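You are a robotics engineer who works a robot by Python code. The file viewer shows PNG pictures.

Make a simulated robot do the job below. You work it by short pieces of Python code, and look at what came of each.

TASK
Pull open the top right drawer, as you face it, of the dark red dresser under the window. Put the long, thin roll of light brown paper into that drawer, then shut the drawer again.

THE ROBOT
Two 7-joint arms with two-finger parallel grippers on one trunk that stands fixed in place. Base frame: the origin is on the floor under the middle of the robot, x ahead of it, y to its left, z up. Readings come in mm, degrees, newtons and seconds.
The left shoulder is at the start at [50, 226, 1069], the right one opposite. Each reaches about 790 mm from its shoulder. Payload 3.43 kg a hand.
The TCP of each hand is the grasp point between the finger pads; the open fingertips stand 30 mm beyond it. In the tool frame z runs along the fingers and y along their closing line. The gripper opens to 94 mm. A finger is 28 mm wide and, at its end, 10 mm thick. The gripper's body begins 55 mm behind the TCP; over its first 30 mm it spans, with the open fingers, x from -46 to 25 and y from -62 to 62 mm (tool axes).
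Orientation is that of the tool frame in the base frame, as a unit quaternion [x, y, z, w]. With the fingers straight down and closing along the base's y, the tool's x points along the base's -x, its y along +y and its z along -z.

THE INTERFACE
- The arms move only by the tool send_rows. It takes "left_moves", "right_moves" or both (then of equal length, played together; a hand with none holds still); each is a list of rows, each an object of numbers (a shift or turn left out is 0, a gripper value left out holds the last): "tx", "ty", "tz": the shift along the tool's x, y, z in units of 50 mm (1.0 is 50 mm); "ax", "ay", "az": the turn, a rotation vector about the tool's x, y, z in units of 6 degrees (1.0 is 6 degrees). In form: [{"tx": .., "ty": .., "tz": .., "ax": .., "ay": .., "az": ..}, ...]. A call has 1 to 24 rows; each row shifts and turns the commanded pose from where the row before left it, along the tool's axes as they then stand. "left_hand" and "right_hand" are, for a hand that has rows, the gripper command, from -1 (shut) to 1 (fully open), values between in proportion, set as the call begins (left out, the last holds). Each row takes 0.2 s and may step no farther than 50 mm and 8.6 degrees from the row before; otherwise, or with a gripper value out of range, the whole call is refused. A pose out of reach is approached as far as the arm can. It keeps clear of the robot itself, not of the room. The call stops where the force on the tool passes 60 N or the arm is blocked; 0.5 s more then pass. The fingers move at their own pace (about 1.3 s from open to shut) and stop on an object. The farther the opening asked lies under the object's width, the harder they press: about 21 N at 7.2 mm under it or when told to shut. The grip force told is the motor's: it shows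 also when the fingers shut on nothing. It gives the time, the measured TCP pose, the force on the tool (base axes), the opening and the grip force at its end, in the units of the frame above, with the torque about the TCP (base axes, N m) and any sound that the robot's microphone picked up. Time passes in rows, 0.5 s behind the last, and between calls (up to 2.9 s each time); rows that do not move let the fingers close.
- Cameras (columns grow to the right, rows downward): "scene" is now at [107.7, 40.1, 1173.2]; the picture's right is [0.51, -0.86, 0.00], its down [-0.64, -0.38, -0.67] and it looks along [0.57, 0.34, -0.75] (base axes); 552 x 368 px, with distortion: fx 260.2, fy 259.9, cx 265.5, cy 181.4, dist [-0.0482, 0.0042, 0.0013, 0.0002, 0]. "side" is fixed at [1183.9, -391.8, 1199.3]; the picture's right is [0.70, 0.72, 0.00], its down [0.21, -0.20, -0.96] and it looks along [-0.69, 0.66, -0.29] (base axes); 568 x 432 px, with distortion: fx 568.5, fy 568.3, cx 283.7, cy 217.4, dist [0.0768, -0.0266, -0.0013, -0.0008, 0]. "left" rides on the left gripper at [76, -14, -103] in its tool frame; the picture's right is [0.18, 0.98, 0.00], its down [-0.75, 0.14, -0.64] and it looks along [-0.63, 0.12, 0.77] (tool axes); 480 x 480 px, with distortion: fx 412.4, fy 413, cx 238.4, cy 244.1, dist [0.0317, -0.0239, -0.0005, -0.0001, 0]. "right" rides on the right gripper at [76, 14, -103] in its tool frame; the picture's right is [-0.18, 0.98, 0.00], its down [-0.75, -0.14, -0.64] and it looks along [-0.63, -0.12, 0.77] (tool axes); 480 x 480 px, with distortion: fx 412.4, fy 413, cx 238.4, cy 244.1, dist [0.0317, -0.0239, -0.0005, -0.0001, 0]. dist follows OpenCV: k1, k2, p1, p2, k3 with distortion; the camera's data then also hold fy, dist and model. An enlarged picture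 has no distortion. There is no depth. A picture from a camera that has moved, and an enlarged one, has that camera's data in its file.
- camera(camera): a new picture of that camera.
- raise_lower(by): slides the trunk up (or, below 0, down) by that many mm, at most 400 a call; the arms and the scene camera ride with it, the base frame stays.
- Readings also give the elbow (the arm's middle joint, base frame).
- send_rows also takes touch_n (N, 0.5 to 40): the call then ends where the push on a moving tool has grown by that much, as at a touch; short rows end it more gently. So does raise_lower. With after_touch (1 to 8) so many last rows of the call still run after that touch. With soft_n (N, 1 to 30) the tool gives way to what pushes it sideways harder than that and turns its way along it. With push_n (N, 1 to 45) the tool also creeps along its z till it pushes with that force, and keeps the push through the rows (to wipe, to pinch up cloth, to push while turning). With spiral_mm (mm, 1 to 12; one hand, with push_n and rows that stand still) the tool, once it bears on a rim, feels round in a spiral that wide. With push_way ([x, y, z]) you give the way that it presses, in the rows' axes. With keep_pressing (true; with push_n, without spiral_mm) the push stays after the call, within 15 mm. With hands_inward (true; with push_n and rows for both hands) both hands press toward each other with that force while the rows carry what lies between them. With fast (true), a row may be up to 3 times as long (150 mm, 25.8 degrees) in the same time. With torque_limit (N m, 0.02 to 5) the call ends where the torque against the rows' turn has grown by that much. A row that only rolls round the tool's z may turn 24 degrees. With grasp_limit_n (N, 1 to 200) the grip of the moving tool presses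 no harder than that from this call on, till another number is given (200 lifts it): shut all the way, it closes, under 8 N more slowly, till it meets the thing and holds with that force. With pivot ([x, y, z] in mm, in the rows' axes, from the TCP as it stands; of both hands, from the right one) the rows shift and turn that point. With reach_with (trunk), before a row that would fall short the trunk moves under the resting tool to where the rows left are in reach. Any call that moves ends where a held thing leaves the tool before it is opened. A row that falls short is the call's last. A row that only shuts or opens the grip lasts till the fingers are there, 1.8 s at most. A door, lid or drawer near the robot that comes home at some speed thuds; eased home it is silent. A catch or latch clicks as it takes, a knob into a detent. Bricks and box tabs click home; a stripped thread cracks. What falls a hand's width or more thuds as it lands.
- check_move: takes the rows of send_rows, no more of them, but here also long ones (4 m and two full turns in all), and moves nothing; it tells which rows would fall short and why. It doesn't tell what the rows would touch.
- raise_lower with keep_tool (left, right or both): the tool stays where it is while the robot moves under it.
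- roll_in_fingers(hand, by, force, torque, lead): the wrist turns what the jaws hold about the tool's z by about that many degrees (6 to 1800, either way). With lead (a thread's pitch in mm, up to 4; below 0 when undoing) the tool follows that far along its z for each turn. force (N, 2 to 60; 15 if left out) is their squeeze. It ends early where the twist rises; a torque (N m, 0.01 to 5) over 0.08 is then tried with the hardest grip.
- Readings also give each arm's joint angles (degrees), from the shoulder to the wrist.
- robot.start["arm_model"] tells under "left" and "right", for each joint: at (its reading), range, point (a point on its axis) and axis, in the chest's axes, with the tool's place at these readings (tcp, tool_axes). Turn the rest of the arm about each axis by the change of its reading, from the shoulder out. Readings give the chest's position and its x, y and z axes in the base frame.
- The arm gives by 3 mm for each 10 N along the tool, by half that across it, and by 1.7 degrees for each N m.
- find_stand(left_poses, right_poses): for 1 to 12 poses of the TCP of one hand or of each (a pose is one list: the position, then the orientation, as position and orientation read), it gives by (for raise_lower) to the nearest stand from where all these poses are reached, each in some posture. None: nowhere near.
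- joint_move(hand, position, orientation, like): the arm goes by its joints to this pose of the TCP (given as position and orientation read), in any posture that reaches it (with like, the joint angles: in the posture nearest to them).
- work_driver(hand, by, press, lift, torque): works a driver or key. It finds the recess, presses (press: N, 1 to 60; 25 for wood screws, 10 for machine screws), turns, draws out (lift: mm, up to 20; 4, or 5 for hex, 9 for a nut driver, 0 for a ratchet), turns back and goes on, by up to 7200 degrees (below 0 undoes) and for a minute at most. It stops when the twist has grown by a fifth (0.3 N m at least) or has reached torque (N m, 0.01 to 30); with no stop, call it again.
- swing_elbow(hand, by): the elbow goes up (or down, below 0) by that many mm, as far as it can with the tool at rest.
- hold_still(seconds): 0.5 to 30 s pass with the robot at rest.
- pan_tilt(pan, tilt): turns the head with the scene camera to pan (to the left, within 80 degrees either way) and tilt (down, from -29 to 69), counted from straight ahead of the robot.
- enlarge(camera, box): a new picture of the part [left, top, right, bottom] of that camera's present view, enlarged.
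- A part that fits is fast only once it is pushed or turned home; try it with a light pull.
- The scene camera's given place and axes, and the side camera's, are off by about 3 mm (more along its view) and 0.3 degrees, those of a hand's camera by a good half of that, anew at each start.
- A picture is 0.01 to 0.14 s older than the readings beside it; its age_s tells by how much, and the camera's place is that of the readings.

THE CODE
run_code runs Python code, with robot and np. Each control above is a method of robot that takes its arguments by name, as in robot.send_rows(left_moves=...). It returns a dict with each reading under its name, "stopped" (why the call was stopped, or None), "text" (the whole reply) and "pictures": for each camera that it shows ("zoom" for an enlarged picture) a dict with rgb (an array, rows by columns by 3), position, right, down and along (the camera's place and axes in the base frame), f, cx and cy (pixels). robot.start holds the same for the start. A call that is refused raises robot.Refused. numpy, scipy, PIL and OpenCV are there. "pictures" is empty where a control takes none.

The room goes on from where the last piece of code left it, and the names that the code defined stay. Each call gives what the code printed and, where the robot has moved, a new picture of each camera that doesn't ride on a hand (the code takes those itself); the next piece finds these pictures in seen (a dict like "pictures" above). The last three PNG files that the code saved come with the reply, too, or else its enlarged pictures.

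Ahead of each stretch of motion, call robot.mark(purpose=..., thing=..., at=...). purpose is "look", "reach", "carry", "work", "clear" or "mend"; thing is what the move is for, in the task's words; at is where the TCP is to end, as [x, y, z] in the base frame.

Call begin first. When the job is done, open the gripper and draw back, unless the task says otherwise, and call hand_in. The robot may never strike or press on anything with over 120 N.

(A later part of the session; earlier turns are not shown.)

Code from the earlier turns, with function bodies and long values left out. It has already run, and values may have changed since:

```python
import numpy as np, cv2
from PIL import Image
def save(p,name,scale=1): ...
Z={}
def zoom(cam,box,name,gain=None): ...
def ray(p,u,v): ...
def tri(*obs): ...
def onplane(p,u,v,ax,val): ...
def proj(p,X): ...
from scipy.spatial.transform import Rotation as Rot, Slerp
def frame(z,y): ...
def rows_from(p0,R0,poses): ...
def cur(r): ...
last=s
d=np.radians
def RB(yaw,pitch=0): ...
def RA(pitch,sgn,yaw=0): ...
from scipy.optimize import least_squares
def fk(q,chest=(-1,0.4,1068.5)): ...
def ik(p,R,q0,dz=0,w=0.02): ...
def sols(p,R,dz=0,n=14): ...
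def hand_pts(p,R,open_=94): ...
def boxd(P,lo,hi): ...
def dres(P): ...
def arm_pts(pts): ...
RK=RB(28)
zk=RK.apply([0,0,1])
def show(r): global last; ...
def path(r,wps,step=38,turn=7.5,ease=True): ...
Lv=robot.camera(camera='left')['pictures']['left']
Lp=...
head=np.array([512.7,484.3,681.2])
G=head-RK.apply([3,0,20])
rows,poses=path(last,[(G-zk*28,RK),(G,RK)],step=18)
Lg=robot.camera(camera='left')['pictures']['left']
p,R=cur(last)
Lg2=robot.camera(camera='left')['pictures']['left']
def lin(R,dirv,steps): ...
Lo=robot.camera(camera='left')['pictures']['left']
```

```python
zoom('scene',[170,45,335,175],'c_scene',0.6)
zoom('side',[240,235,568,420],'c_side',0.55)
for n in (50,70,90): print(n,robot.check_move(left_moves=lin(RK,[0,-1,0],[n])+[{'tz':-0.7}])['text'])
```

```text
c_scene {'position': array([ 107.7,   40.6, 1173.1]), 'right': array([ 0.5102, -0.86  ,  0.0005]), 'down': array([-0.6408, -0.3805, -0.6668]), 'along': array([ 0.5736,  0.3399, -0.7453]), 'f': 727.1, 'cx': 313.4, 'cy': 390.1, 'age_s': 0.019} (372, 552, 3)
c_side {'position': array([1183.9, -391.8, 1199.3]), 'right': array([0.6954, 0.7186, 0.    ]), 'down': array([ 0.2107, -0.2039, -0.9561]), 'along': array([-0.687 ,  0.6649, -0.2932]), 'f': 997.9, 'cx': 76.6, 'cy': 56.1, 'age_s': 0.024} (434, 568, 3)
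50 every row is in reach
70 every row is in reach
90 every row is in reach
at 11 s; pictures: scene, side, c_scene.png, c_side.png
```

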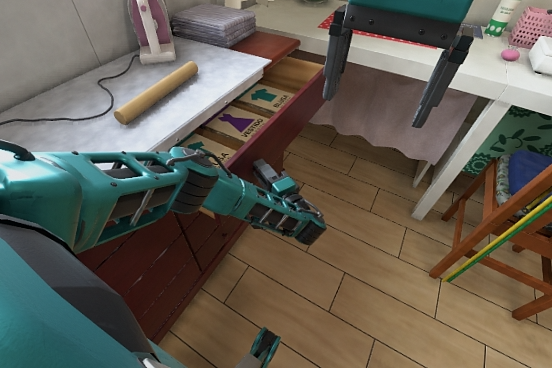

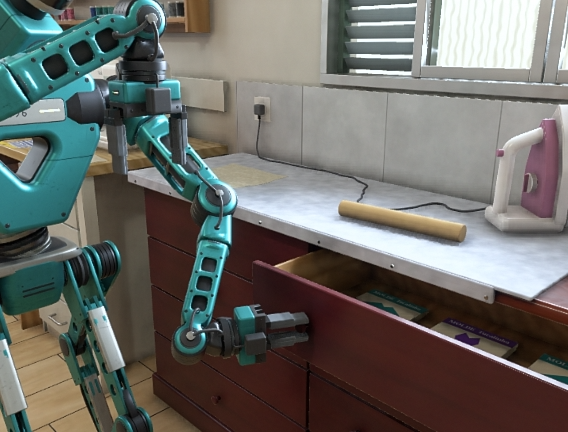

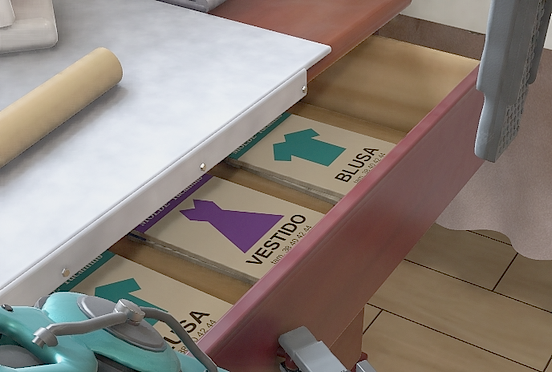

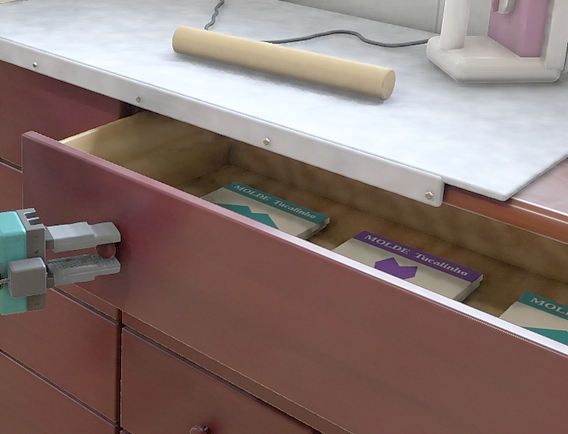

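```python
cs,cd=Z['c_scene'],Z['c_side']
print('purple band near corner',tri((cs,141,233),(cd,353,237)))
print('purple band far corner',tri((cs,215,176),(cd,472,282)))
print('teal1 band far corner',tri((cs,116,253),(cd,319,224)))
print('teal3 band near',tri((cs,237,160),(cd,516,301)))
print('front top-left',onplane(cd,22,134,1,318),onplane(cd,32,131,2,768))
for z in (620,630,640):
    print(z,'back-left floor',onplane(cd,228,165,2,z),'back floor',onplane(cd,560,282,2,z),'stack foot',onplane(cd,481,284,2,z))
for z in (740,750,760): print(z,'side wall top',onplane(cd,62,141,2,z),onplane(cd,145,111,2,z),onplane(cs,378,35,2,z),onplane(cs,478,59,2,z))
```

```text
purple band near corner (array([635.7, 600.4, 637.7]), [1.7, 1.7])
purple band far corner (array([784.9, 596.7, 639.1]), [2.4, 2.4])
teal1 band far corner (array([588.8, 599.4, 638.5]), [1.6, 1.6])
teal3 band near (array([834.4, 595. , 637.8]), [2.0, 2.0])
front top-left [358.9 318.  771. ] [354.  337.9 768. ]
620 back-left floor [370.  703.6 620. ] back floor [840.1 707.2 620. ] stack foot [779.5 638.2 620. ]
630 back-left floor [384.1 684.6 630. ] back floor [846.1 688.2 630. ] stack foot [786.5 620.4 630. ]
640 back-left floor [398.1 665.7 640. ] back floor [852.  669.3 640. ] stack foot [793.5 602.6 640. ]
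740 side wall top [350.9 389.4 740. ] [350.1 541.9 740. ] [1069.6  504.4  740. ] [1069.8  353.   740. ]
750 side wall top [369.1 372.4 750. ] [368.3 521.5 750. ] [1047.3  493.7  750. ] [1047.6  345.8  750. ]
760 side wall top [387.2 355.4 760. ] [386.4 501.2 760. ] [1025.1  483.   760. ] [1025.4  338.6  760. ]
at 11 s; pictures: none, as the robot has not moved
```

```python
robot.mark(purpose='work',thing='top right drawer',at=[505,220,683])
show(robot.send_rows(left_moves=lin(RK,[0,-1,0],[5,10,12,12,12,9,5]),touch_n=14))
Lo=robot.camera(camera='left')['pictures']['left']
Image.fromarray((255*(np.hstack([Lg2['rgb'],Lo['rgb']])/255.)**0.7).astype(np.uint8)).save('Lg.png')
zoom('scene',[170,45,355,195],'c_scene2',0.6)
```

```text
stopped None
t 14.1
left_position [505.3, 219.9, 681.9]
left_orientation [0.168, 0.685, 0.689, 0.169]
left_contact_force [0.8, 9.1, -0.1]
left_moment [0.13, -0.04, 0.04]
left_gripper_width 25.6
left_gripper_force 21.4
left_joint angles [49.4, 5.0, -104.1, 48.3, -5.5, -113.1, 41.3]
left_elbow [278.9, 232.9, 867.8]
chest position [0.4, -0.1, 1069.0]
>> left joints allow a turn about the tool's z of: [230.0, -140.0]
c_scene2 {'position': array([ 107.8,   40.6, 1173.1]), 'right': array([ 0.5102, -0.86  ,  0.0004]), 'down': array([-0.6409, -0.3805, -0.6667]), 'along': array([ 0.5735,  0.3399, -0.7454]), 'f': 632.1, 'cx': 283.4, 'cy': 339.0, 'age_s': 0.042} (372, 552, 3)
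at 14 s; pictures: scene, side, Lg.png, c_scene2.png
```

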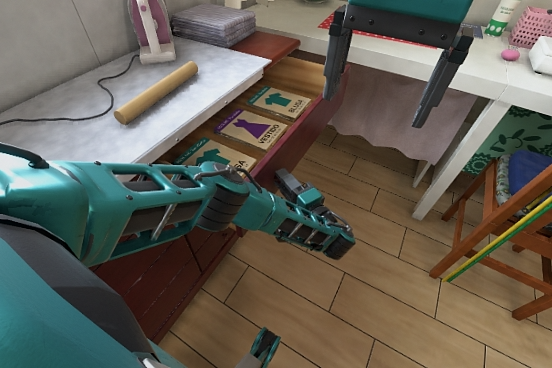

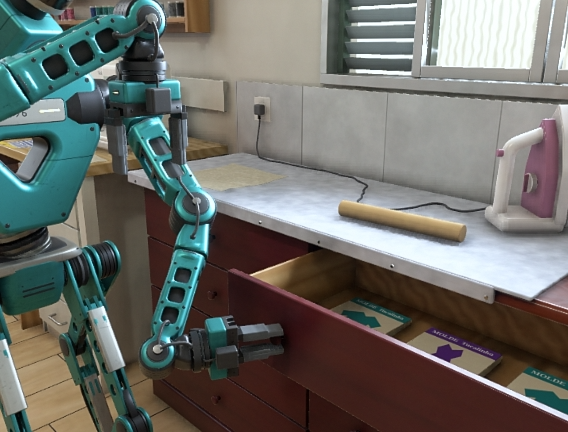

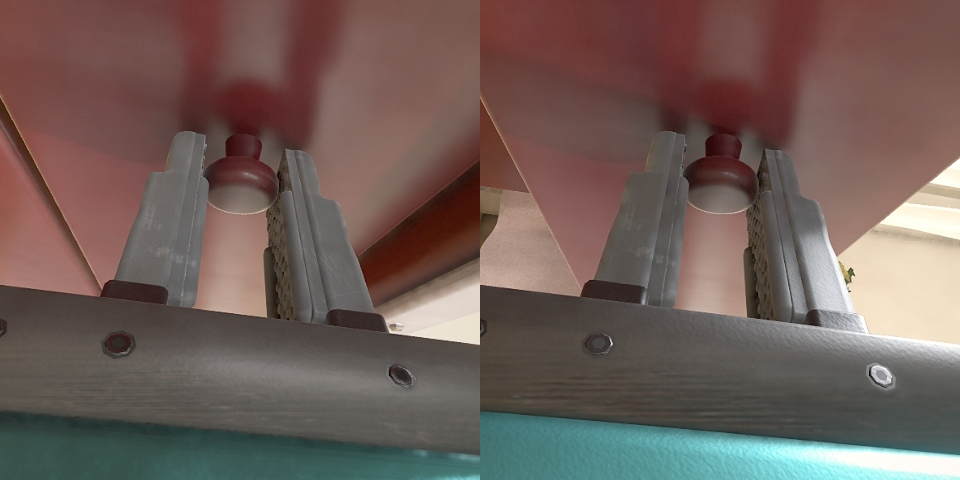

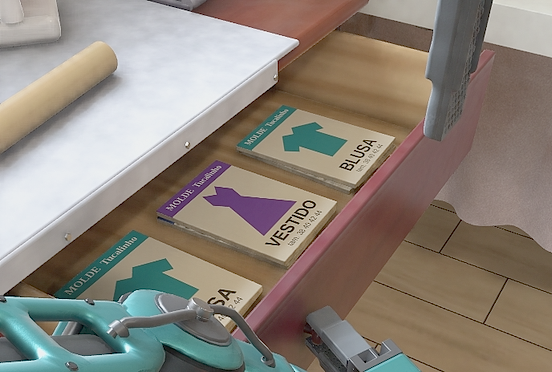

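```python
c2=Z['c_scene2']
for nm,uv in dict(p_fl=(286,262),p_fr=(337,202),p_bl=(157,211),p_br=(217,160),t_fr=(262,286),t_br=(134,231)).items(): print(nm,onplane(c2,*uv,2,638))
Sd=seen['side']
print('front top-left',onplane(Sd,229,270,1,253))
A_=np.array([366.9,588.5,828]);B_=np.array([653.9,621.5,828]);ax=(B_-A_)/np.linalg.norm(B_-A_);C=(A_+B_)/2
def Rroll(ax,lean=12,tilt=0):
    y=np.cross([0,0,1],ax);z=np.array([0,0,-1.])*np.cos(d(lean))+ax*np.sin(d(lean))
    return Rot.from_rotvec(np.array(ax)*d(tilt))*frame(z,y)
RR=Rroll(ax);zr=RR.apply([0,0,1])
GR=C-zr*18;preR=GR-zr*85
def drw(P): return min(boxd(P,[350,254,598],[1080,276,770]),boxd(P,[350,254,598],[374,500,755]),boxd(P,[499,233,668],[526,255,695]))
s2=Slerp([0,1],Rot.concatenate([RK,RR]))
p,R=cur(last)
rows,poses=path(last,[(p-zk*38+[0,0,2],RK),([486,188,775],s2(0.2)),([487,290,880],s2(0.55)),([488,470,935],s2(0.88)),(preR,RR)],step=42)
print(len(rows),robot.check_move(left_moves=rows+rows_from(preR,RR,[(GR,RR)]))['text'])
qq=np.array(last['left_joint angles'])
for p,R in poses:
    qq,e,pts=ik(p,R,qq);H=hand_pts(p,R,64)
    print(p.round(),round(dres(H)),round(drw(H)),round(dres(arm_pts(pts))),'righthand',round(boxd(arm_pts(pts),[300,5,1003],[450,140,1300])),qq.round(),pts[3].round(),pts[5].round())
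```

```text
p_fl [634.4 348.9 638. ]
p_fr [780.8 351.8 638. ]
p_bl [634.8 556.8 638. ]
p_br [782.1 557.8 638. ]
t_fr [581.2 351.7 638. ]
t_br [584.3 555.9 638. ]
front top-left [363.3 253.  772.9]
17 left hand would fall short: row 8, 9, 10, 11, 12, 13, 14, 15, 16, 17, 18 (row 8: the arm would meet the other arm; short by 36.0 mm and 7.0 degrees; another posture of the arm reaches the last pose; with reach_with the robot looks for a place from which the rows are in reach)
[494. 198. 682.] 233 23 238 righthand 155 [  46.    3.  -97.   49.  -14. -115.   38.] [266. 224. 855.] [405.  30. 682.]
[487. 186. 697.] 238 27 225 righthand 180 [  38.    5.  -77.   58.  -33. -115.   27.] [239. 234. 831.] [400.  18. 711.]
[486. 187. 737.] 230 26 213 righthand 197 [  33.    7.  -62.   72.  -44. -115.   16.] [220. 245. 817.] [404.  19. 771.]
[486. 188. 775.] 225 41 217 righthand 173 [  30.    6.  -51.   82.  -49. -115.    7.] [210. 241. 810.] [408.  24. 830.]
[486. 197. 803.] 213 46 222 righthand 124 [  28.    4.  -43.   90.  -49. -115.    0.] [206. 236. 808.] [413.  39. 879.]
[486. 218. 829.] 192 32 224 righthand 78 [  28.    4.  -34.   97.  -47. -115.   -6.] [204. 234. 807.] [417.  69. 925.]
[487. 246. 853.] 168 30 227 righthand 36 [  28.    3.  -25.  103.  -45. -115.  -13.] [207. 231. 808.] [422. 108. 967.]
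[487. 277. 873.] 144 48 234 righthand 13 [  29.    1.  -14.  106.  -42. -115.  -20.] [214. 224. 813.] [ 427.  153. 1003.]
[487. 309. 890.] 122 70 246 righthand 61 [  32.   -2.   -3.  108.  -41. -115.  -28.] [228. 212. 823.] [ 431.  201. 1036.]
[487. 346. 907.] 106 99 255 righthand 99 [  38.   -5.    9.  107.  -41. -115.  -36.] [250. 204. 841.] [ 435.  254. 1064.]
[488. 385. 920.] 99 131 254 righthand 116 [  45.   -6.   20.  104.  -41. -115.  -44.] [275. 203. 866.] [ 439.  309. 1087.]
[488. 424. 930.] 100 164 248 righthand 117 [  52.   -4.   31.   99.  -42. -115.  -50.] [300. 214. 896.] [ 442.  365. 1105.]
[488. 465. 935.] 89 178 238 righthand 112 [  59.   -0.   40.   92.  -43. -115.  -54.] [318. 237. 926.] [ 445.  424. 1115.]
[488. 505. 935.] 86 180 224 righthand 132 [  63.    6.   44.   84.  -40. -115.  -54.] [324. 271. 945.] [ 446.  476. 1118.]
[489. 546. 934.] 87 182 213 righthand 154 [  67.   13.   47.   74.  -38. -113.  -54.] [324. 307. 966.] [ 448.  527. 1118.]
[489. 586. 931.] 86 186 212 righthand 181 [  71.   20.   49.   61.  -37. -110.  -53.] [318. 346. 991.] [ 449.  578. 1116.]
[489. 603. 929.] 85 190 214 righthand 192 [  73.   24.   50.   55.  -36. -108.  -52.] [ 313.  362. 1002.] [ 450.  598. 1115.]
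at 14 s; pictures: scene, side
```

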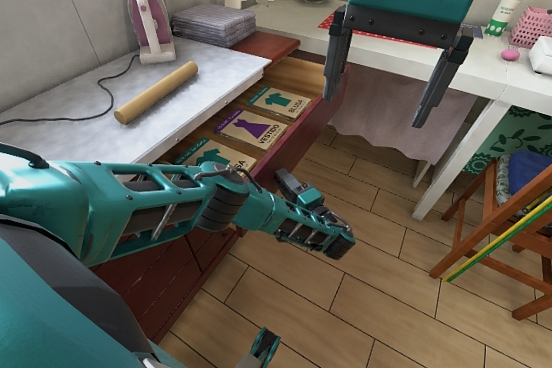

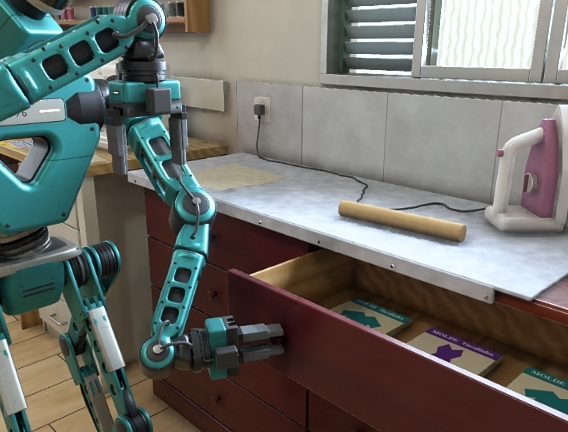

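```python
RR=Rroll(ax,6,4);zr=RR.apply([0,0,1]);print(zr)
GR=C-ax*8-zr*20;preR=GR-zr*75
s2=Slerp([0,1],Rot.concatenate([RK,RR]))
p,R=cur(last)
def report(poses,op=64,q=None):
    qq=np.array(last['left_joint angles']) if q is None else q
    for p,R in poses:
        qq,e,pts=ik(p,R,qq);H=hand_pts(p,R,op)
        print(p.round(),'top',round(dres(H)),'drw',round(drw(H)),'arm',round(dres(arm_pts(pts))),round(drw(arm_pts(pts))),'rh',round(boxd(arm_pts(pts),[300,5,1003],[450,140,1300])),qq.round(),round(e),pts[5].round())
rows,poses=path(last,[(p-zk*36+[0,0,2],RK),([515,186,790],s2(0.12)),([548,285,852],s2(0.33)),([540,420,895],s2(0.66)),([512,535,920],s2(0.92)),(preR,RR)],step=42)
print(len(rows),robot.check_move(left_moves=rows+rows_from(preR,RR,[(GR,RR)]))['text'])
report(poses)
```

```text
[ 0.09591963  0.08086052 -0.99209929]
17 every row is in reach
[494. 199. 683.] top 232 drw 22 arm 237 102 rh 156 [  46.    4.  -97.   49.  -14. -115.   38.] 0 [405.  31. 682.]
[493. 187. 708.] top 237 drw 18 arm 226 107 rh 179 [  38.    5.  -75.   58.  -36. -115.   25.] 0 [407.  18. 719.]
[503. 186. 747.] top 234 drw 19 arm 219 108 rh 185 [  36.    6.  -65.   67.  -44. -115.   15.] 0 [419.  17. 767.]
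[513. 186. 785.] top 232 drw 43 arm 220 112 rh 179 [  36.    6.  -58.   73.  -47. -115.    7.] 0 [432.  17. 816.]
[527. 203. 814.] top 214 drw 32 arm 213 109 rh 139 [  39.    7.  -52.   78.  -43. -115.    3.] 0 [452.  36. 864.]
[539. 236. 832.] top 182 drw 10 arm 195 106 rh 107 [  40.   10.  -46.   82.  -38. -114.    1.] 0 [468.  73. 898.]
[547. 272. 847.] top 149 drw 24 arm 177 109 rh 81 [  41.   14.  -40.   85.  -33. -113.   -2.] 0 [481. 114. 928.]
[548. 306. 861.] top 122 drw 48 arm 162 120 rh 59 [  41.   17.  -34.   88.  -27. -113.   -5.] 0 [488. 156. 960.]
[546. 338. 872.] top 99 drw 74 arm 150 129 rh 74 [  41.   19.  -27.   90.  -21. -113.   -7.] 0 [493. 199. 990.]
[544. 370. 882.] top 84 drw 101 arm 141 141 rh 115 [  42.   21.  -20.   90.  -16. -113.  -10.] 0 [ 497.  245. 1016.]
[542. 403. 891.] top 76 drw 129 arm 135 155 rh 161 [  44.   23.  -13.   88.  -10. -114.  -12.] 0 [ 500.  293. 1040.]
[538. 437. 899.] top 59 drw 160 arm 132 163 rh 206 [  46.   25.   -7.   85.   -5. -115.  -15.] 0 [ 502.  344. 1061.]
[530. 471. 909.] top 54 drw 184 arm 125 191 rh 228 [  49.   35.   -9.   80.   11. -115.  -11.] 0 [ 500.  397. 1081.]
[520. 506. 917.] top 63 drw 183 arm 134 209 rh 235 [  52.   39.   -6.   74.   18. -115.  -12.] 0 [ 495.  453. 1097.]
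[510. 543. 920.] top 71 drw 181 arm 148 226 rh 239 [  56.   42.   -3.   66.   22. -114.  -16.] 0 [ 488.  509. 1106.]
[498. 581. 922.] top 76 drw 181 arm 167 245 rh 243 [  60.   45.   -2.   56.   23. -112.  -21.] 0 [ 479.  560. 1110.]
[493. 596. 922.] top 77 drw 183 arm 176 254 rh 245 [  62.   46.   -2.   51.   23. -111.  -23.] 0 [ 475.  581. 1111.]
at 14 s; pictures: scene, side
```

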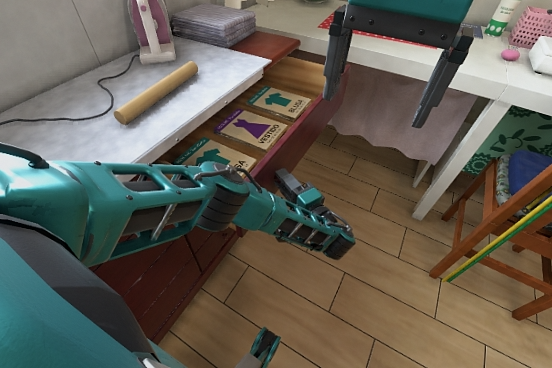

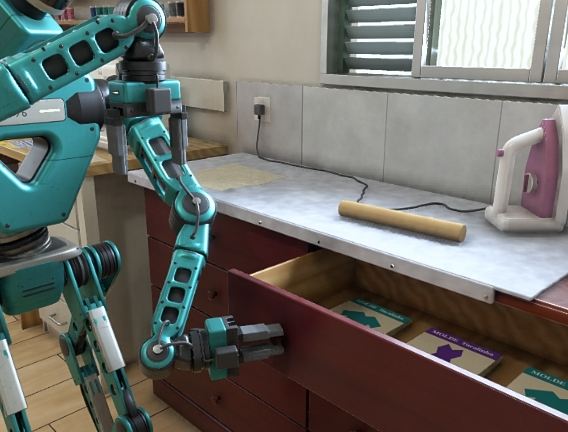

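```python
p,R=cur(last);P_open=p.copy()
b=p+np.array([-8,-38,0.])
rows,poses=path((b,RK),[([528,180,800],s2(0.12)),([566,280,868],s2(0.31)),([550,420,902],s2(0.66)),([515,535,922],s2(0.92)),(preR,RR)],step=42)
back=rows_from(p,R,[(p+(b-p)*0.45,RK),(b,RK)])
allrows=back+rows
chk=robot.check_move(left_moves=allrows+rows_from(preR,RR,[(GR,RR)]))['text'];print(len(allrows),chk)
report(poses,60)
if 'every row' in chk and min(drw(hand_pts(a,B,60)) for a,B in poses)>18:
    robot.mark(purpose='clear',thing='knob of the top right drawer',at=p.round().tolist())
    show(robot.send_rows(left_moves=[{}],left_hand=0.28))
    robot.mark(purpose='reach',thing='roll of light brown paper',at=GR.round().tolist())
    p,R=cur(last)
    back=rows_from(p,R,[(p+(b-p)*0.45,RK),(b,RK)])
    show(robot.send_rows(left_moves=back+rows))
    Lr=robot.camera(camera='left')['pictures']['left'];save(Lr,'Lr.png',2)
```

```text
18 every row is in reach
[502. 181. 706.] top 244 drw 21 arm 238 110 rh 163 [  42.    3.  -83.   53.  -28. -115.   28.] 0 [414.  13. 712.]
[512. 180. 747.] top 241 drw 25 arm 227 109 rh 174 [  39.    5.  -69.   63.  -40. -115.   17.] 0 [426.  11. 763.]
[523. 180. 787.] top 239 drw 48 arm 227 112 rh 172 [  39.    5.  -60.   69.  -44. -115.    9.] 0 [441.  11. 815.]
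[539. 192. 822.] top 228 drw 41 arm 224 112 rh 136 [  42.    5.  -54.   74.  -42. -115.    4.] 0 [462.  24. 868.]
[554. 224. 844.] top 199 drw 27 arm 207 111 rh 103 [  44.    9.  -49.   77.  -38. -114.    1.] 0 [481.  59. 904.]
[564. 261. 861.] top 167 drw 39 arm 189 116 rh 79 [  45.   12.  -43.   80.  -33. -112.   -2.] 0 [495. 100. 935.]
[566. 297. 874.] top 139 drw 58 arm 173 124 rh 59 [  45.   16.  -37.   83.  -28. -112.   -4.] 0 [503. 143. 966.]
[563. 329. 883.] top 115 drw 79 arm 160 133 rh 73 [  45.   18.  -30.   86.  -22. -112.   -7.] 0 [507. 186. 995.]
[559. 362. 890.] top 97 drw 104 arm 150 144 rh 109 [  46.   21.  -23.   86.  -16. -113.   -9.] 0 [ 510.  233. 1020.]
[554. 396. 897.] top 83 drw 130 arm 142 157 rh 152 [  47.   23.  -16.   86.  -10. -113.  -11.] 0 [ 511.  282. 1043.]
[548. 430. 904.] top 65 drw 159 arm 137 165 rh 198 [  48.   25.   -9.   83.   -5. -114.  -14.] 0 [ 511.  334. 1064.]
[538. 466. 912.] top 58 drw 190 arm 133 180 rh 214 [  50.   30.   -5.   79.    3. -115.  -15.] 0 [ 507.  390. 1084.]
[526. 503. 919.] top 66 drw 189 arm 137 207 rh 231 [  53.   37.   -6.   73.   16. -115.  -13.] 0 [ 500.  448. 1099.]
[513. 541. 922.] top 73 drw 184 arm 149 223 rh 236 [  56.   40.   -2.   65.   19. -115.  -17.] 0 [ 491.  506. 1108.]
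[499. 581. 922.] top 76 drw 182 arm 166 242 rh 241 [  60.   44.   -0.   56.   21. -113.  -22.] 0 [ 480.  560. 1110.]
[493. 596. 922.] top 77 drw 183 arm 175 252 rh 243 [  62.   45.   -0.   51.   21. -112.  -24.] 0 [ 475.  581. 1111.]
stopped None
t 15.4
left_position [505.3, 219.8, 681.9]
left_orientation [0.168, 0.685, 0.689, 0.169]
left_contact_force [-0.8, 0.2, -0.3]
left_moment [-0.02, 0.0, -0.01]
left_gripper_width 59.5
left_gripper_force 0.0
left_joint angles [49.4, 5.0, -104.0, 48.3, -5.6, -113.0, 41.3]
left_elbow [278.9, 232.9, 867.8]
chest position [0.3, -0.5, 1069.1]
>> left joints allow a turn about the tool's z of: [230.0, -140.0]
stopped None
t 19.6
left_position [495.2, 594.2, 919.8]
left_orientation [-0.053, 0.997, 0.034, 0.052]
left_contact_force [0.1, -0.5, 0.1]
left_moment [0.0, 0.01, -0.02]
left_gripper_width 59.5
left_gripper_force 0.1
left_joint angles [65.8, 31.9, 26.4, 51.0, -12.8, -112.5, -39.4]
left_elbow [289.5, 394.5, 980.6]
chest position [0.4, -0.5, 1069.0]
>> left joints allow a turn about the tool's z of: [150.0, -230.0]
at 20 s; pictures: scene, side, Lr.png
```

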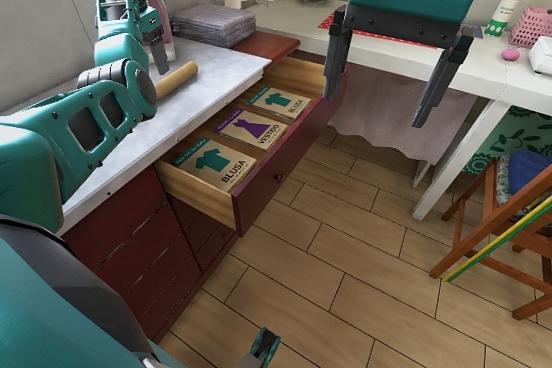

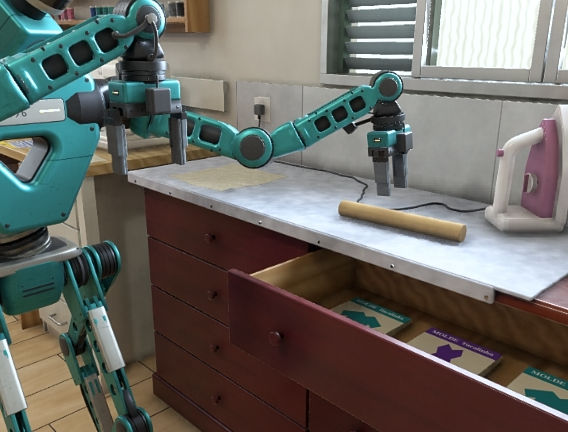

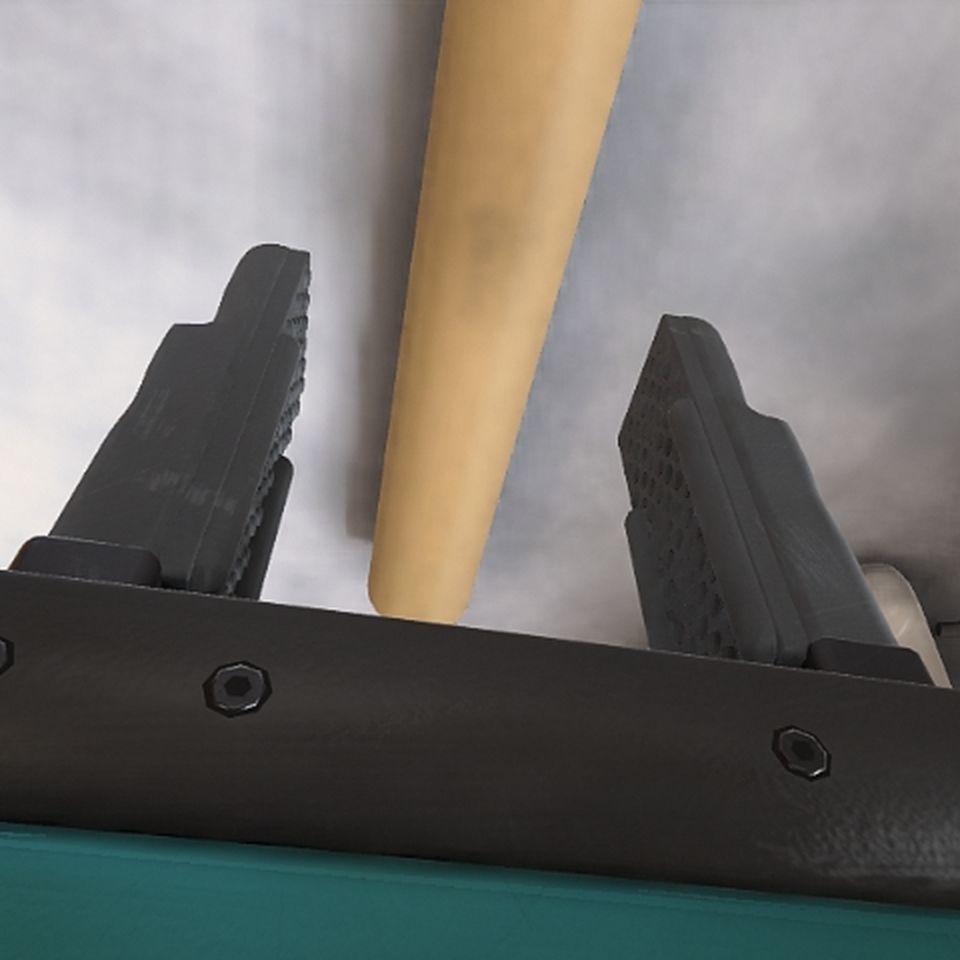

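```python
def edges(p,rowsr,cmin=0,cmax=None):
    a=np.asarray(p['rgb']).astype(float);m=cv2.GaussianBlur(a[...,0]-a[...,2],(3,3),0);out=[]
    for v in rowsr:
        l=m[v];idx=np.where(l[cmin:cmax]>38)[0]+cmin
        if len(idx)<10: continue
        i,j=idx[0],idx[-1]
        out+=[(i-(l[i]-38)/(l[i]-l[i-1]),v),(j+(l[j]-38)/(l[j]-l[j+1]),v)]
    return out
E=[ray(Lr,*e) for e in edges(Lr,range(4,285,10),150,380)]+[ray(Z['r_left'],*e) for e in edges(Z['r_left'],list(range(125,235,8))+list(range(380,425,6)),190,420)]
def fitcyl(E):
    def f(x):
        a=np.array([510,x[0],x[1]]);u=np.array([np.cos(x[2]),np.sin(x[2]),0])
        return [abs((a-o)@np.cross(u,dd))/np.linalg.norm(np.cross(u,dd))-x[3] for o,dd in E]
    r=least_squares(f,[605,828,0.11,19]);return r.x,np.std(r.fun)
x,e=fitcyl(E);print(x.round(3),np.degrees(x[2]),e)
print('ends',onplane(Z['r_left'],345,100,2,x[1]),onplane(Z['r_left'],244,433,2,x[1]),onplane(Lr,210,300,2,x[1]))
zoom('scene',[145,100,305,245],'c_scene3',0.6)
zoom('side',[330,130,480,260],'r_side2')
p,R=cur(last)
for sy in(-1,1):
    for sx in (-1,1): print(sx,sy,proj(Z['r_side2'],p+R.apply([sx*14,sy*30,30])))
zoom('side',[215,240,325,330],'f_side',0.6)
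```

```text
[607.541 828.428   0.113  18.858] 6.500381423350906 0.1698274545116769
ends [366.4 590.8 828.4] [653.1 624.9 828.4] [660.6 626.4 828.4]
c_scene3 {'position': array([ 107.8,   40.1, 1173.1]), 'right': array([ 0.5103, -0.86  , -0.0001]), 'down': array([-0.6408, -0.3802, -0.6669]), 'along': array([ 0.5735,  0.3404, -0.7451]), 'f': 657.5, 'cx': 380.4, 'cy': 209.5, 'age_s': 0.042} (372, 552, 3)
r_side2 {'position': array([1183.9, -391.8, 1199.3]), 'right': array([0.6954, 0.7186, 0.    ]), 'down': array([ 0.2107, -0.2039, -0.9561]), 'along': array([-0.687 ,  0.6649, -0.2932]), 'f': 1901.5, 'cx': -119.1, 'cy': 291.5, 'age_s': 0.047} (434, 568, 3)
-1 -1 [240.7 226.6]
1 -1 [201.7 223.8]
-1 1 [287.1 202.5]
1 1 [248.8 200.2]
f_side {'position': array([1183.9, -391.8, 1199.3]), 'right': array([0.6954, 0.7186, 0.    ]), 'down': array([ 0.2107, -0.2039, -0.9561]), 'along': array([-0.687 ,  0.6649, -0.2932]), 'f': 2747.5, 'cx': 349.9, 'cy': -109.5, 'age_s': 0.047} (434, 568, 3)
at 20 s; pictures: c_scene3.png, r_side2.png, f_side.png
```

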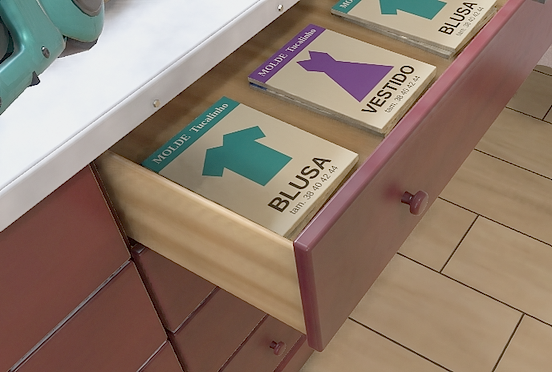

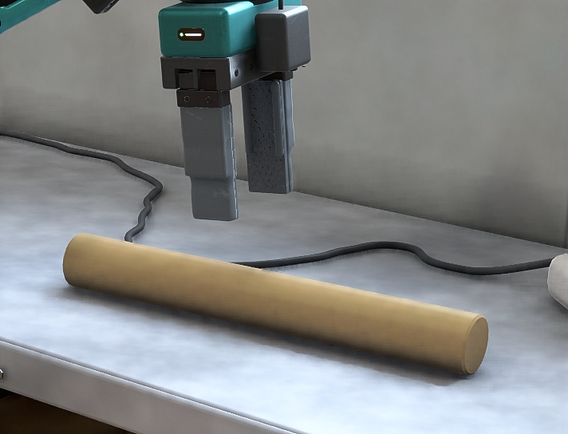

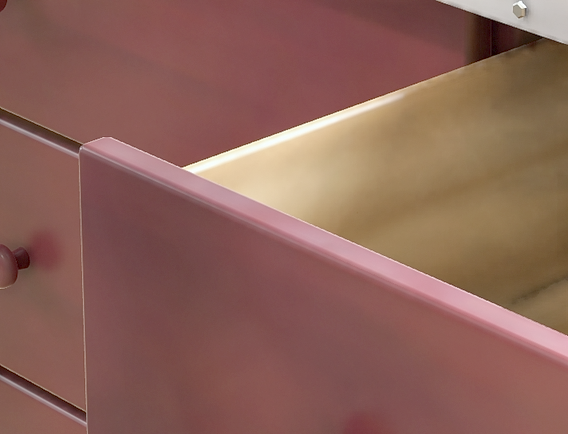

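```python
ax=np.array([np.cos(x[2]),np.sin(x[2]),0]);C=np.array([511,607.6,828.0])
RR=Rroll(ax,6,4);zr=RR.apply([0,0,1])
GR=C-ax*4-zr*19.5
rows,poses=path(last,[(GR-zr*40,RR),(GR,RR)],step=20)
chk=robot.check_move(left_moves=rows)['text'];print(GR,chk)
if 'every row' in chk:
    robot.mark(purpose='reach',thing='roll of light brown paper',at=GR.round().tolist())
    show(robot.send_rows(left_moves=rows))
    La=robot.camera(camera='left')['pictures']['left']
    p,R=cur(last)
    if np.linalg.norm(p-GR)<4 and np.linalg.norm(last['left_contact_force'])<4:
        show(robot.send_rows(left_moves=[{}],left_hand=-1))
    Lb=robot.camera(camera='left')['pictures']['left']
    Image.fromarray(np.hstack([La['rgb'],Lb['rgb']]).astype(np.uint8)).save('Lg.png')
    zoom('side',[350,165,440,245],'r_side3')
```

```text
[505.15366483 605.5723019  847.34593616] every row is in reach
stopped None
t 20.9
left_position [505.4, 605.4, 848.5]
left_orientation [-0.055, 0.997, 0.037, 0.048]
left_contact_force [0.8, 0.3, -0.2]
left_moment [-0.01, 0.01, 0.02]
left_gripper_width 59.5
left_gripper_force 0.1
left_joint angles [61.3, 32.0, 28.2, 43.0, -11.3, -101.2, -37.5]
left_elbow [279.5, 392.8, 963.4]
chest position [0.3, -0.5, 1069.0]
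>> left joints allow a turn about the tool's z of: [150.0, -220.0]
stopped None
t 21.7
left_position [505.5, 605.3, 848.3]
left_orientation [-0.056, 0.997, 0.037, 0.049]
left_contact_force [0.0, -0.1, -0.3]
left_moment [0.01, -0.05, 0.0]
left_gripper_width 33.7
left_gripper_force 20.2
left_joint angles [61.3, 32.0, 28.2, 43.1, -11.2, -101.2, -37.5]
left_elbow [279.5, 392.8, 963.4]
chest position [0.3, -0.5, 1069.0]
>> left joints allow a turn about the tool's z of: [150.0, -220.0]
r_side3 {'position': array([1183.9, -391.8, 1199.3]), 'right': array([0.6954, 0.7186, 0.    ]), 'down': array([ 0.2107, -0.2039, -0.9561]), 'along': array([-0.687 ,  0.6649, -0.2932]), 'f': 3087.5, 'cx': -318.3, 'cy': 283.9, 'age_s': 0.035} (434, 568, 3)
at 22 s; pictures: scene, side, Lg.png, r_side3.png
```

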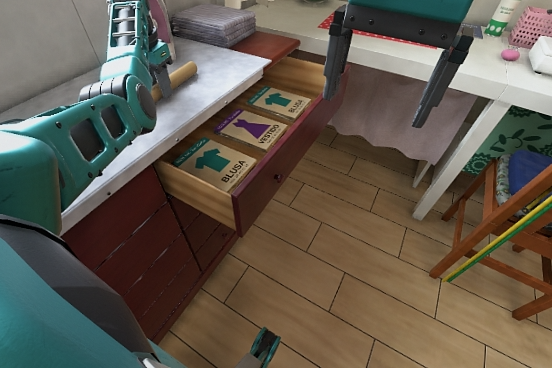

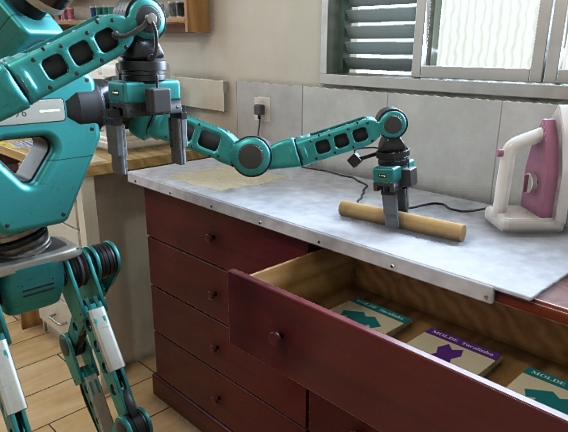

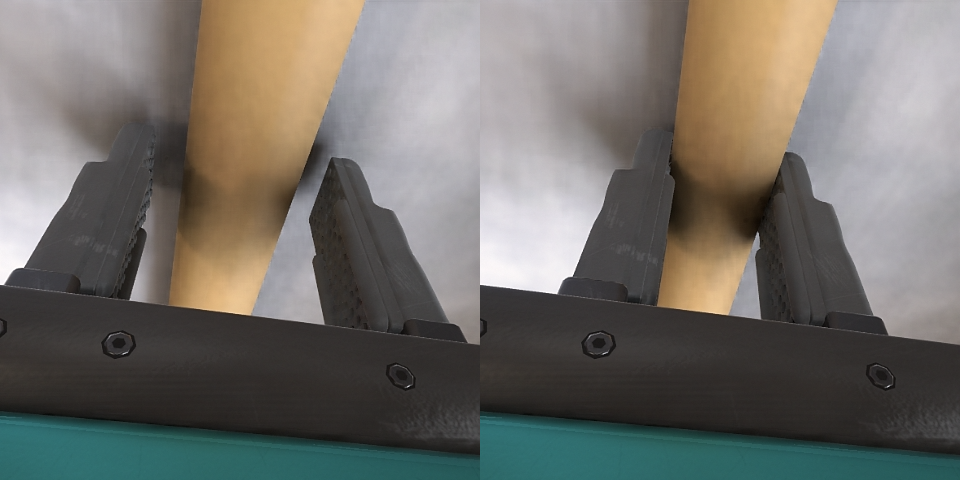

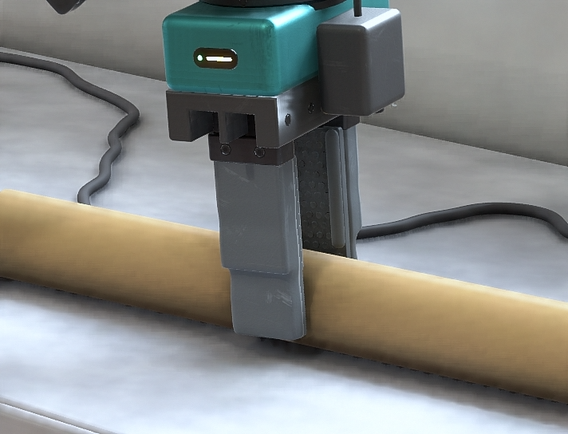

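```python
E2=[ray(La,*e) for e in edges(La,list(range(4,120,10))+list(range(255,298,8)),150,420)]
x2,e=fitcyl(E+E2);print(x2.round(3),e)
x3,e=fitcyl([ray(Lr,*e) for e in edges(Lr,range(4,285,10),150,380)]+E2);print(x3.round(3),e)
p,R=cur(last);Pg,Rg=p.copy(),R
X=np.array([1,0,0.])
RP=Rroll(X,6,-8)
s3=Slerp([0,1],Rot.concatenate([RR,RP]))
over=np.array([603,355,825.])
rows,poses=path(last,[(p+[-2,-8,42],RR),([545,480,902],s3(0.4)),([592,378,880],s3(0.9)),(over,RP)],step=32)
chk=robot.check_move(left_moves=rows+rows_from(over,RP,[([605,330,655],Rroll(X,6,-13))]))['text'];print(len(rows),chk)
report(poses,38)
if 'every row' in chk:
    robot.mark(purpose='carry',thing='roll of light brown paper',at=[605,335,660])
    show(robot.send_rows(left_moves=rows))
    Lc=robot.camera(camera='left')['pictures']['left']
    Image.fromarray((255*(np.asarray(Lc['rgb'])/255.)**0.7).astype(np.uint8)).resize((960,960),Image.LANCZOS).save('Lc.png')
```

```text
[607.646 828.348   0.113  18.912] 0.21668278973065977
[607.339 830.454   0.112  18.743] 0.11850470161399884
12 every row is in reach
[504. 604. 867.] top 23 drw 163 arm 170 224 rh 217 [  63.   32.   27.   45.  -12. -104.  -38.] 0 [ 486.  589. 1056.]
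[505. 591. 893.] top 49 drw 173 arm 175 226 rh 213 [  64.   31.   27.   49.  -12. -109.  -38.] 0 [ 486.  577. 1082.]
[514. 561. 898.] top 55 drw 175 arm 176 218 rh 204 [  63.   28.   27.   53.  -12. -112.  -36.] 0 [ 495.  553. 1087.]
[525. 532. 900.] top 58 drw 182 arm 179 211 rh 194 [  63.   24.   26.   56.  -12. -114.  -34.] 0 [ 506.  527. 1089.]
[536. 503. 902.] top 59 drw 191 arm 196 202 rh 173 [  64.   18.   30.   58.  -19. -115.  -35.] 0 [ 517.  501. 1091.]
[548. 473. 902.] top 59 drw 194 arm 213 198 rh 154 [  66.   13.   34.   59.  -24. -115.  -36.] 0 [ 528.  476. 1091.]
[560. 445. 899.] top 56 drw 168 arm 223 196 rh 142 [  66.   10.   34.   58.  -25. -115.  -34.] 0 [ 541.  452. 1088.]
[574. 416. 894.] top 52 drw 143 arm 220 196 rh 131 [  67.    7.   34.   57.  -24. -114.  -31.] 0 [ 554.  429. 1083.]
[587. 389. 886.] top 58 drw 118 arm 216 197 rh 120 [  67.    5.   34.   55.  -24. -113.  -29.] 0 [ 567.  408. 1074.]
[597. 368. 867.] top 67 drw 90 arm 203 193 rh 113 [  66.    3.   35.   53.  -23. -110.  -27.] 0 [ 577.  391. 1054.]
[602. 358. 837.] top 73 drw 62 arm 179 183 rh 112 [  64.    2.   36.   51.  -22. -106.  -26.] 0 [ 582.  383. 1024.]
[603. 355. 825.] top 65 drw 52 arm 169 179 rh 113 [  64.    2.   36.   50.  -22. -104.  -26.] 0 [ 583.  381. 1012.]
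stopped None
t 24.7
left_position [600.7, 357.1, 823.7]
left_orientation [-0.002, 0.996, -0.07, 0.051]
left_contact_force [0.7, -0.2, -1.5]
left_moment [-0.04, -0.03, -0.01]
left_gripper_width 33.3
left_gripper_force 20.9
left_joint angles [62.7, 2.4, 35.1, 50.7, -21.0, -104.8, -26.4]
left_elbow [330.1, 249.4, 945.4]
chest position [0.3, -0.5, 1069.7]
>> left joints allow a turn about the tool's z of: [160.0, -210.0]
at 25 s; pictures: scene, side, Lc.png
```

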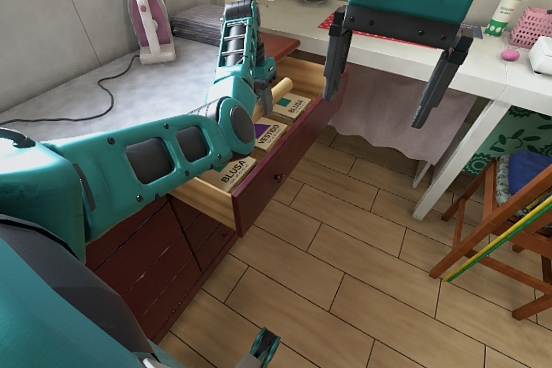

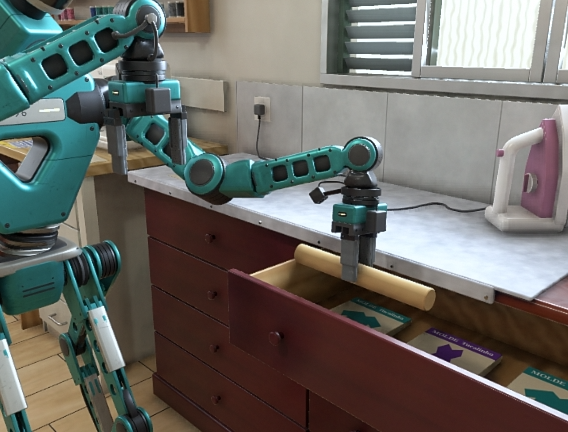

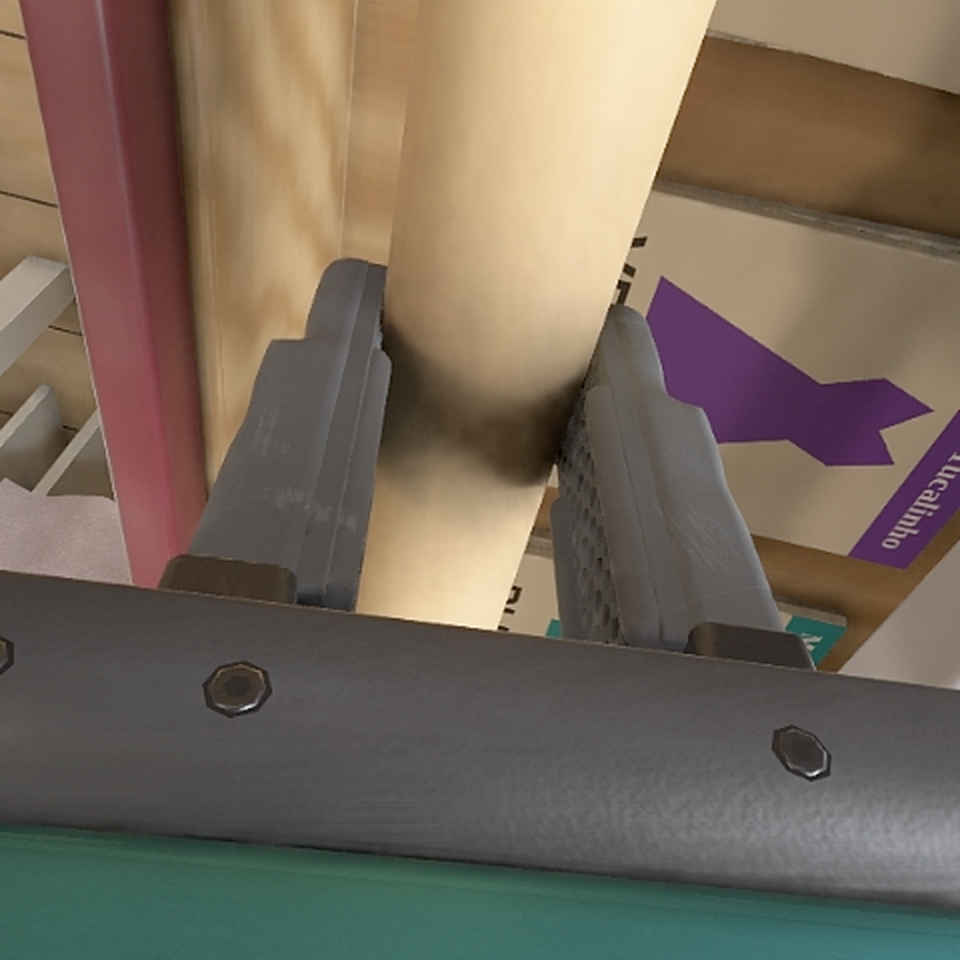

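```python
c3=Z['c_scene3']
print('dress hem corner',tri((Lc,331,138),(c3,358,102)))
print('dress strap tip',tri((Lc,467,205.5),(c3,296,62)))
print('band far corner',tri((Lc,424,277.5),(c3,327,31)))
for z in (615,620): print(z,'wall foot',onplane(Lc,177.5,0,2,z),onplane(Lc,170,127,2,z))
print('red outer',onplane(Lc,10,0,1,255),onplane(Lc,66,290,1,255))
for z in (762,766): print(z,'red inner top',onplane(Lc,50,0,2,z),onplane(Lc,82,230,2,z))
for z in (745,750): print(z,'tan top',onplane(Lc,86,0,2,z),onplane(Lc,94,0,2,z),onplane(Lc,99,100,2,z))
print('red bottom',onplane(Lc,86,0,1,274))
for z in (633,638): print(z,'stack1 edge',onplane(Lc,353,16,2,z),'stack2 edge',onplane(Lc,327,95,2,z),onplane(Lc,479,129,2,z))
print('front edges',onplane(c3,358,156,2,638),onplane(c3,383,130,2,638),onplane(c3,436,67,2,638))
zoom('left',[0,0,240,240],'in_left',0.7)
```

```text
dress hem corner (array([668.5, 408.6, 631.9]), [1.8, 1.8])
dress strap tip (array([693.8, 526.3, 636.8]), [3.3, 3.3])
band far corner (array([801.5, 549.7, 616.4]), [4.1, 4.1])
615 wall foot [606.7 282.2 615. ] [701.8 283.  615. ]
620 wall foot [605.2 283.4 620. ] [698.7 284.2 620. ]
red outer [576.7 255.  760.2] [753.7 255.  759.6]
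762 red inner top [572.5 271.5 762. ] [688.5 272.7 762. ]
766 red inner top [571.  273.7 766. ] [684.  274.8 766. ]
745 tan top [575.4 277.3 745. ] [574.7 280.6 745. ] [616.8 279.9 745. ]
750 tan top [573.6 279.5 750. ] [572.9 282.7 750. ] [613.8 282.1 750. ]
red bottom [578.  274.  737.7]
633 stack1 edge [585.6 394.7 633. ] stack2 edge [635.9 395.9 633. ] [633.4 503.7 633. ]
638 stack1 edge [584.3 394.  638. ] stack2 edge [633.8 395.2 638. ] [631.3 501.1 638. ]
front edges [578.9 350.4 638. ] [633.7 348.5 638. ] [781. 352. 638.]
in_left {'position': array([514.4, 355.3, 917.9]), 'right': array([-0.1809,  0.9712, -0.1551]), 'down': array([0.6846, 0.2374, 0.6891]), 'along': array([ 0.7061,  0.0184, -0.7079]), 'f': 831.4, 'cx': 476.6, 'cy': 487.4, 'age_s': 0.042} (480, 480, 3)
at 25 s; pictures: in_left.png
```

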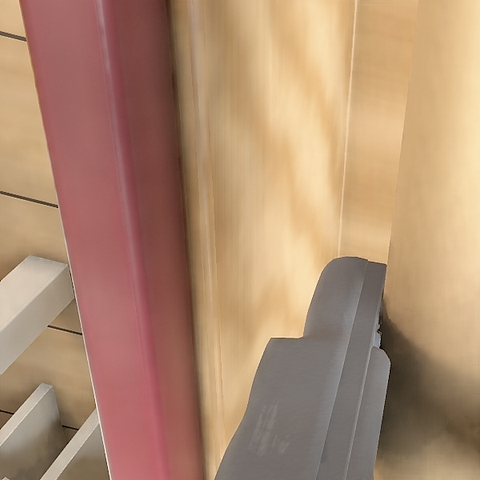

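```python
RP2=Rroll(X,6,4);zp=RP2.apply([0,0,1])
Cp=np.array([608,385,654.]);PL=Cp-X*4-zp*20.5
rows,poses=path(last,[(np.array([602,372,760.]),RP2),(PL+[0,-1,11],RP2)],step=28)
report(poses,38)
chk=robot.check_move(left_moves=rows+rows_from(PL+[0,-1,11],RP2,[(PL-[0,0,10],RP2)]))['text'];print(PL,chk)
if 'every row' in chk:
    robot.mark(purpose='carry',thing='roll of light brown paper',at=PL.round().tolist())
    show(robot.send_rows(left_moves=rows))
    if last['stopped'] is None and np.linalg.norm(last['left_contact_force'])<4:
        show(robot.send_rows(left_moves=lin(RP2,[0,0,-1],[3,3,2.5,2,2,2,2,2,2]),touch_n=2.5))
    Ld=robot.camera(camera='left')['pictures']['left']
    Image.fromarray((255*(np.asarray(Ld['rgb'])/255.)**0.7).astype(np.uint8)).resize((720,720),Image.LANCZOS).save('Lc.png')
```

```text
[601. 361. 810.] top 53 drw 52 arm 157 171 rh 118 [  61.    2.   34.   50.  -22. -102.  -26.] 0 [582. 379. 998.]
[602. 366. 787.] top 37 drw 59 arm 142 161 rh 121 [ 59.   2.  32.  49. -23. -98. -26.] 0 [582. 370. 976.]
[602. 371. 764.] top 26 drw 51 arm 129 152 rh 125 [ 57.   2.  31.  48. -25. -94. -25.] 0 [582. 361. 953.]
[602. 375. 741.] top 22 drw 36 arm 112 138 rh 130 [ 56.   3.  31.  45. -25. -90. -24.] 0 [582. 362. 930.]
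[602. 379. 718.] top 18 drw 34 arm 98 124 rh 135 [ 56.   4.  31.  41. -25. -86. -23.] 0 [582. 365. 906.]
[602. 382. 695.] top 17 drw 35 arm 88 113 rh 139 [ 56.   5.  32.  35. -24. -81. -22.] 0 [582. 368. 883.]
[602. 383. 685.] top 17 drw 36 arm 85 109 rh 141 [ 56.   6.  32.  32. -24. -79. -22.] 0 [582. 369. 874.]
[601.8571665  383.57782602 674.33803545] every row is in reach
stopped None
t 26.4
left_position [603.3, 381.0, 685.2]
left_orientation [0.003, 0.998, 0.036, 0.053]
left_contact_force [-0.1, 0.0, -0.8]
left_moment [0.01, 0.02, -0.01]
left_gripper_width 33.3
left_gripper_force 21.8
left_joint angles [55.9, 6.1, 30.5, 32.2, -23.5, -78.5, -21.2]
left_elbow [311.0, 267.6, 916.2]
chest position [0.4, -0.5, 1069.7]
>> left joints allow a turn about the tool's z of: [160.0, -200.0]
stopped stopped in row 8 (left hand): the force on the tool changed by as much as was asked; the commanded pose now lies on the row's line, as far along as the tool got
t 28.4
left_position [602.0, 381.3, 670.7]
left_orientation [0.003, 0.998, 0.036, 0.052]
left_contact_force [0.4, 0.3, 0.4]
left_moment [-0.01, 0.06, -0.01]
left_gripper_width 33.3
left_gripper_force 20.8
left_joint angles [56.5, 7.2, 30.4, 27.5, -23.4, -75.2, -20.2]
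left_elbow [306.9, 271.6, 914.7]
chest position [0.3, -0.5, 1069.6]
>> left joints allow a turn about the tool's z of: [160.0, -200.0]
>> stopped in row 8 (left hand): the force on the tool changed by as much as was asked; the commanded pose now lies on the row's line, as far along as the tool got
at 28 s; pictures: scene, side, Lc.png
```

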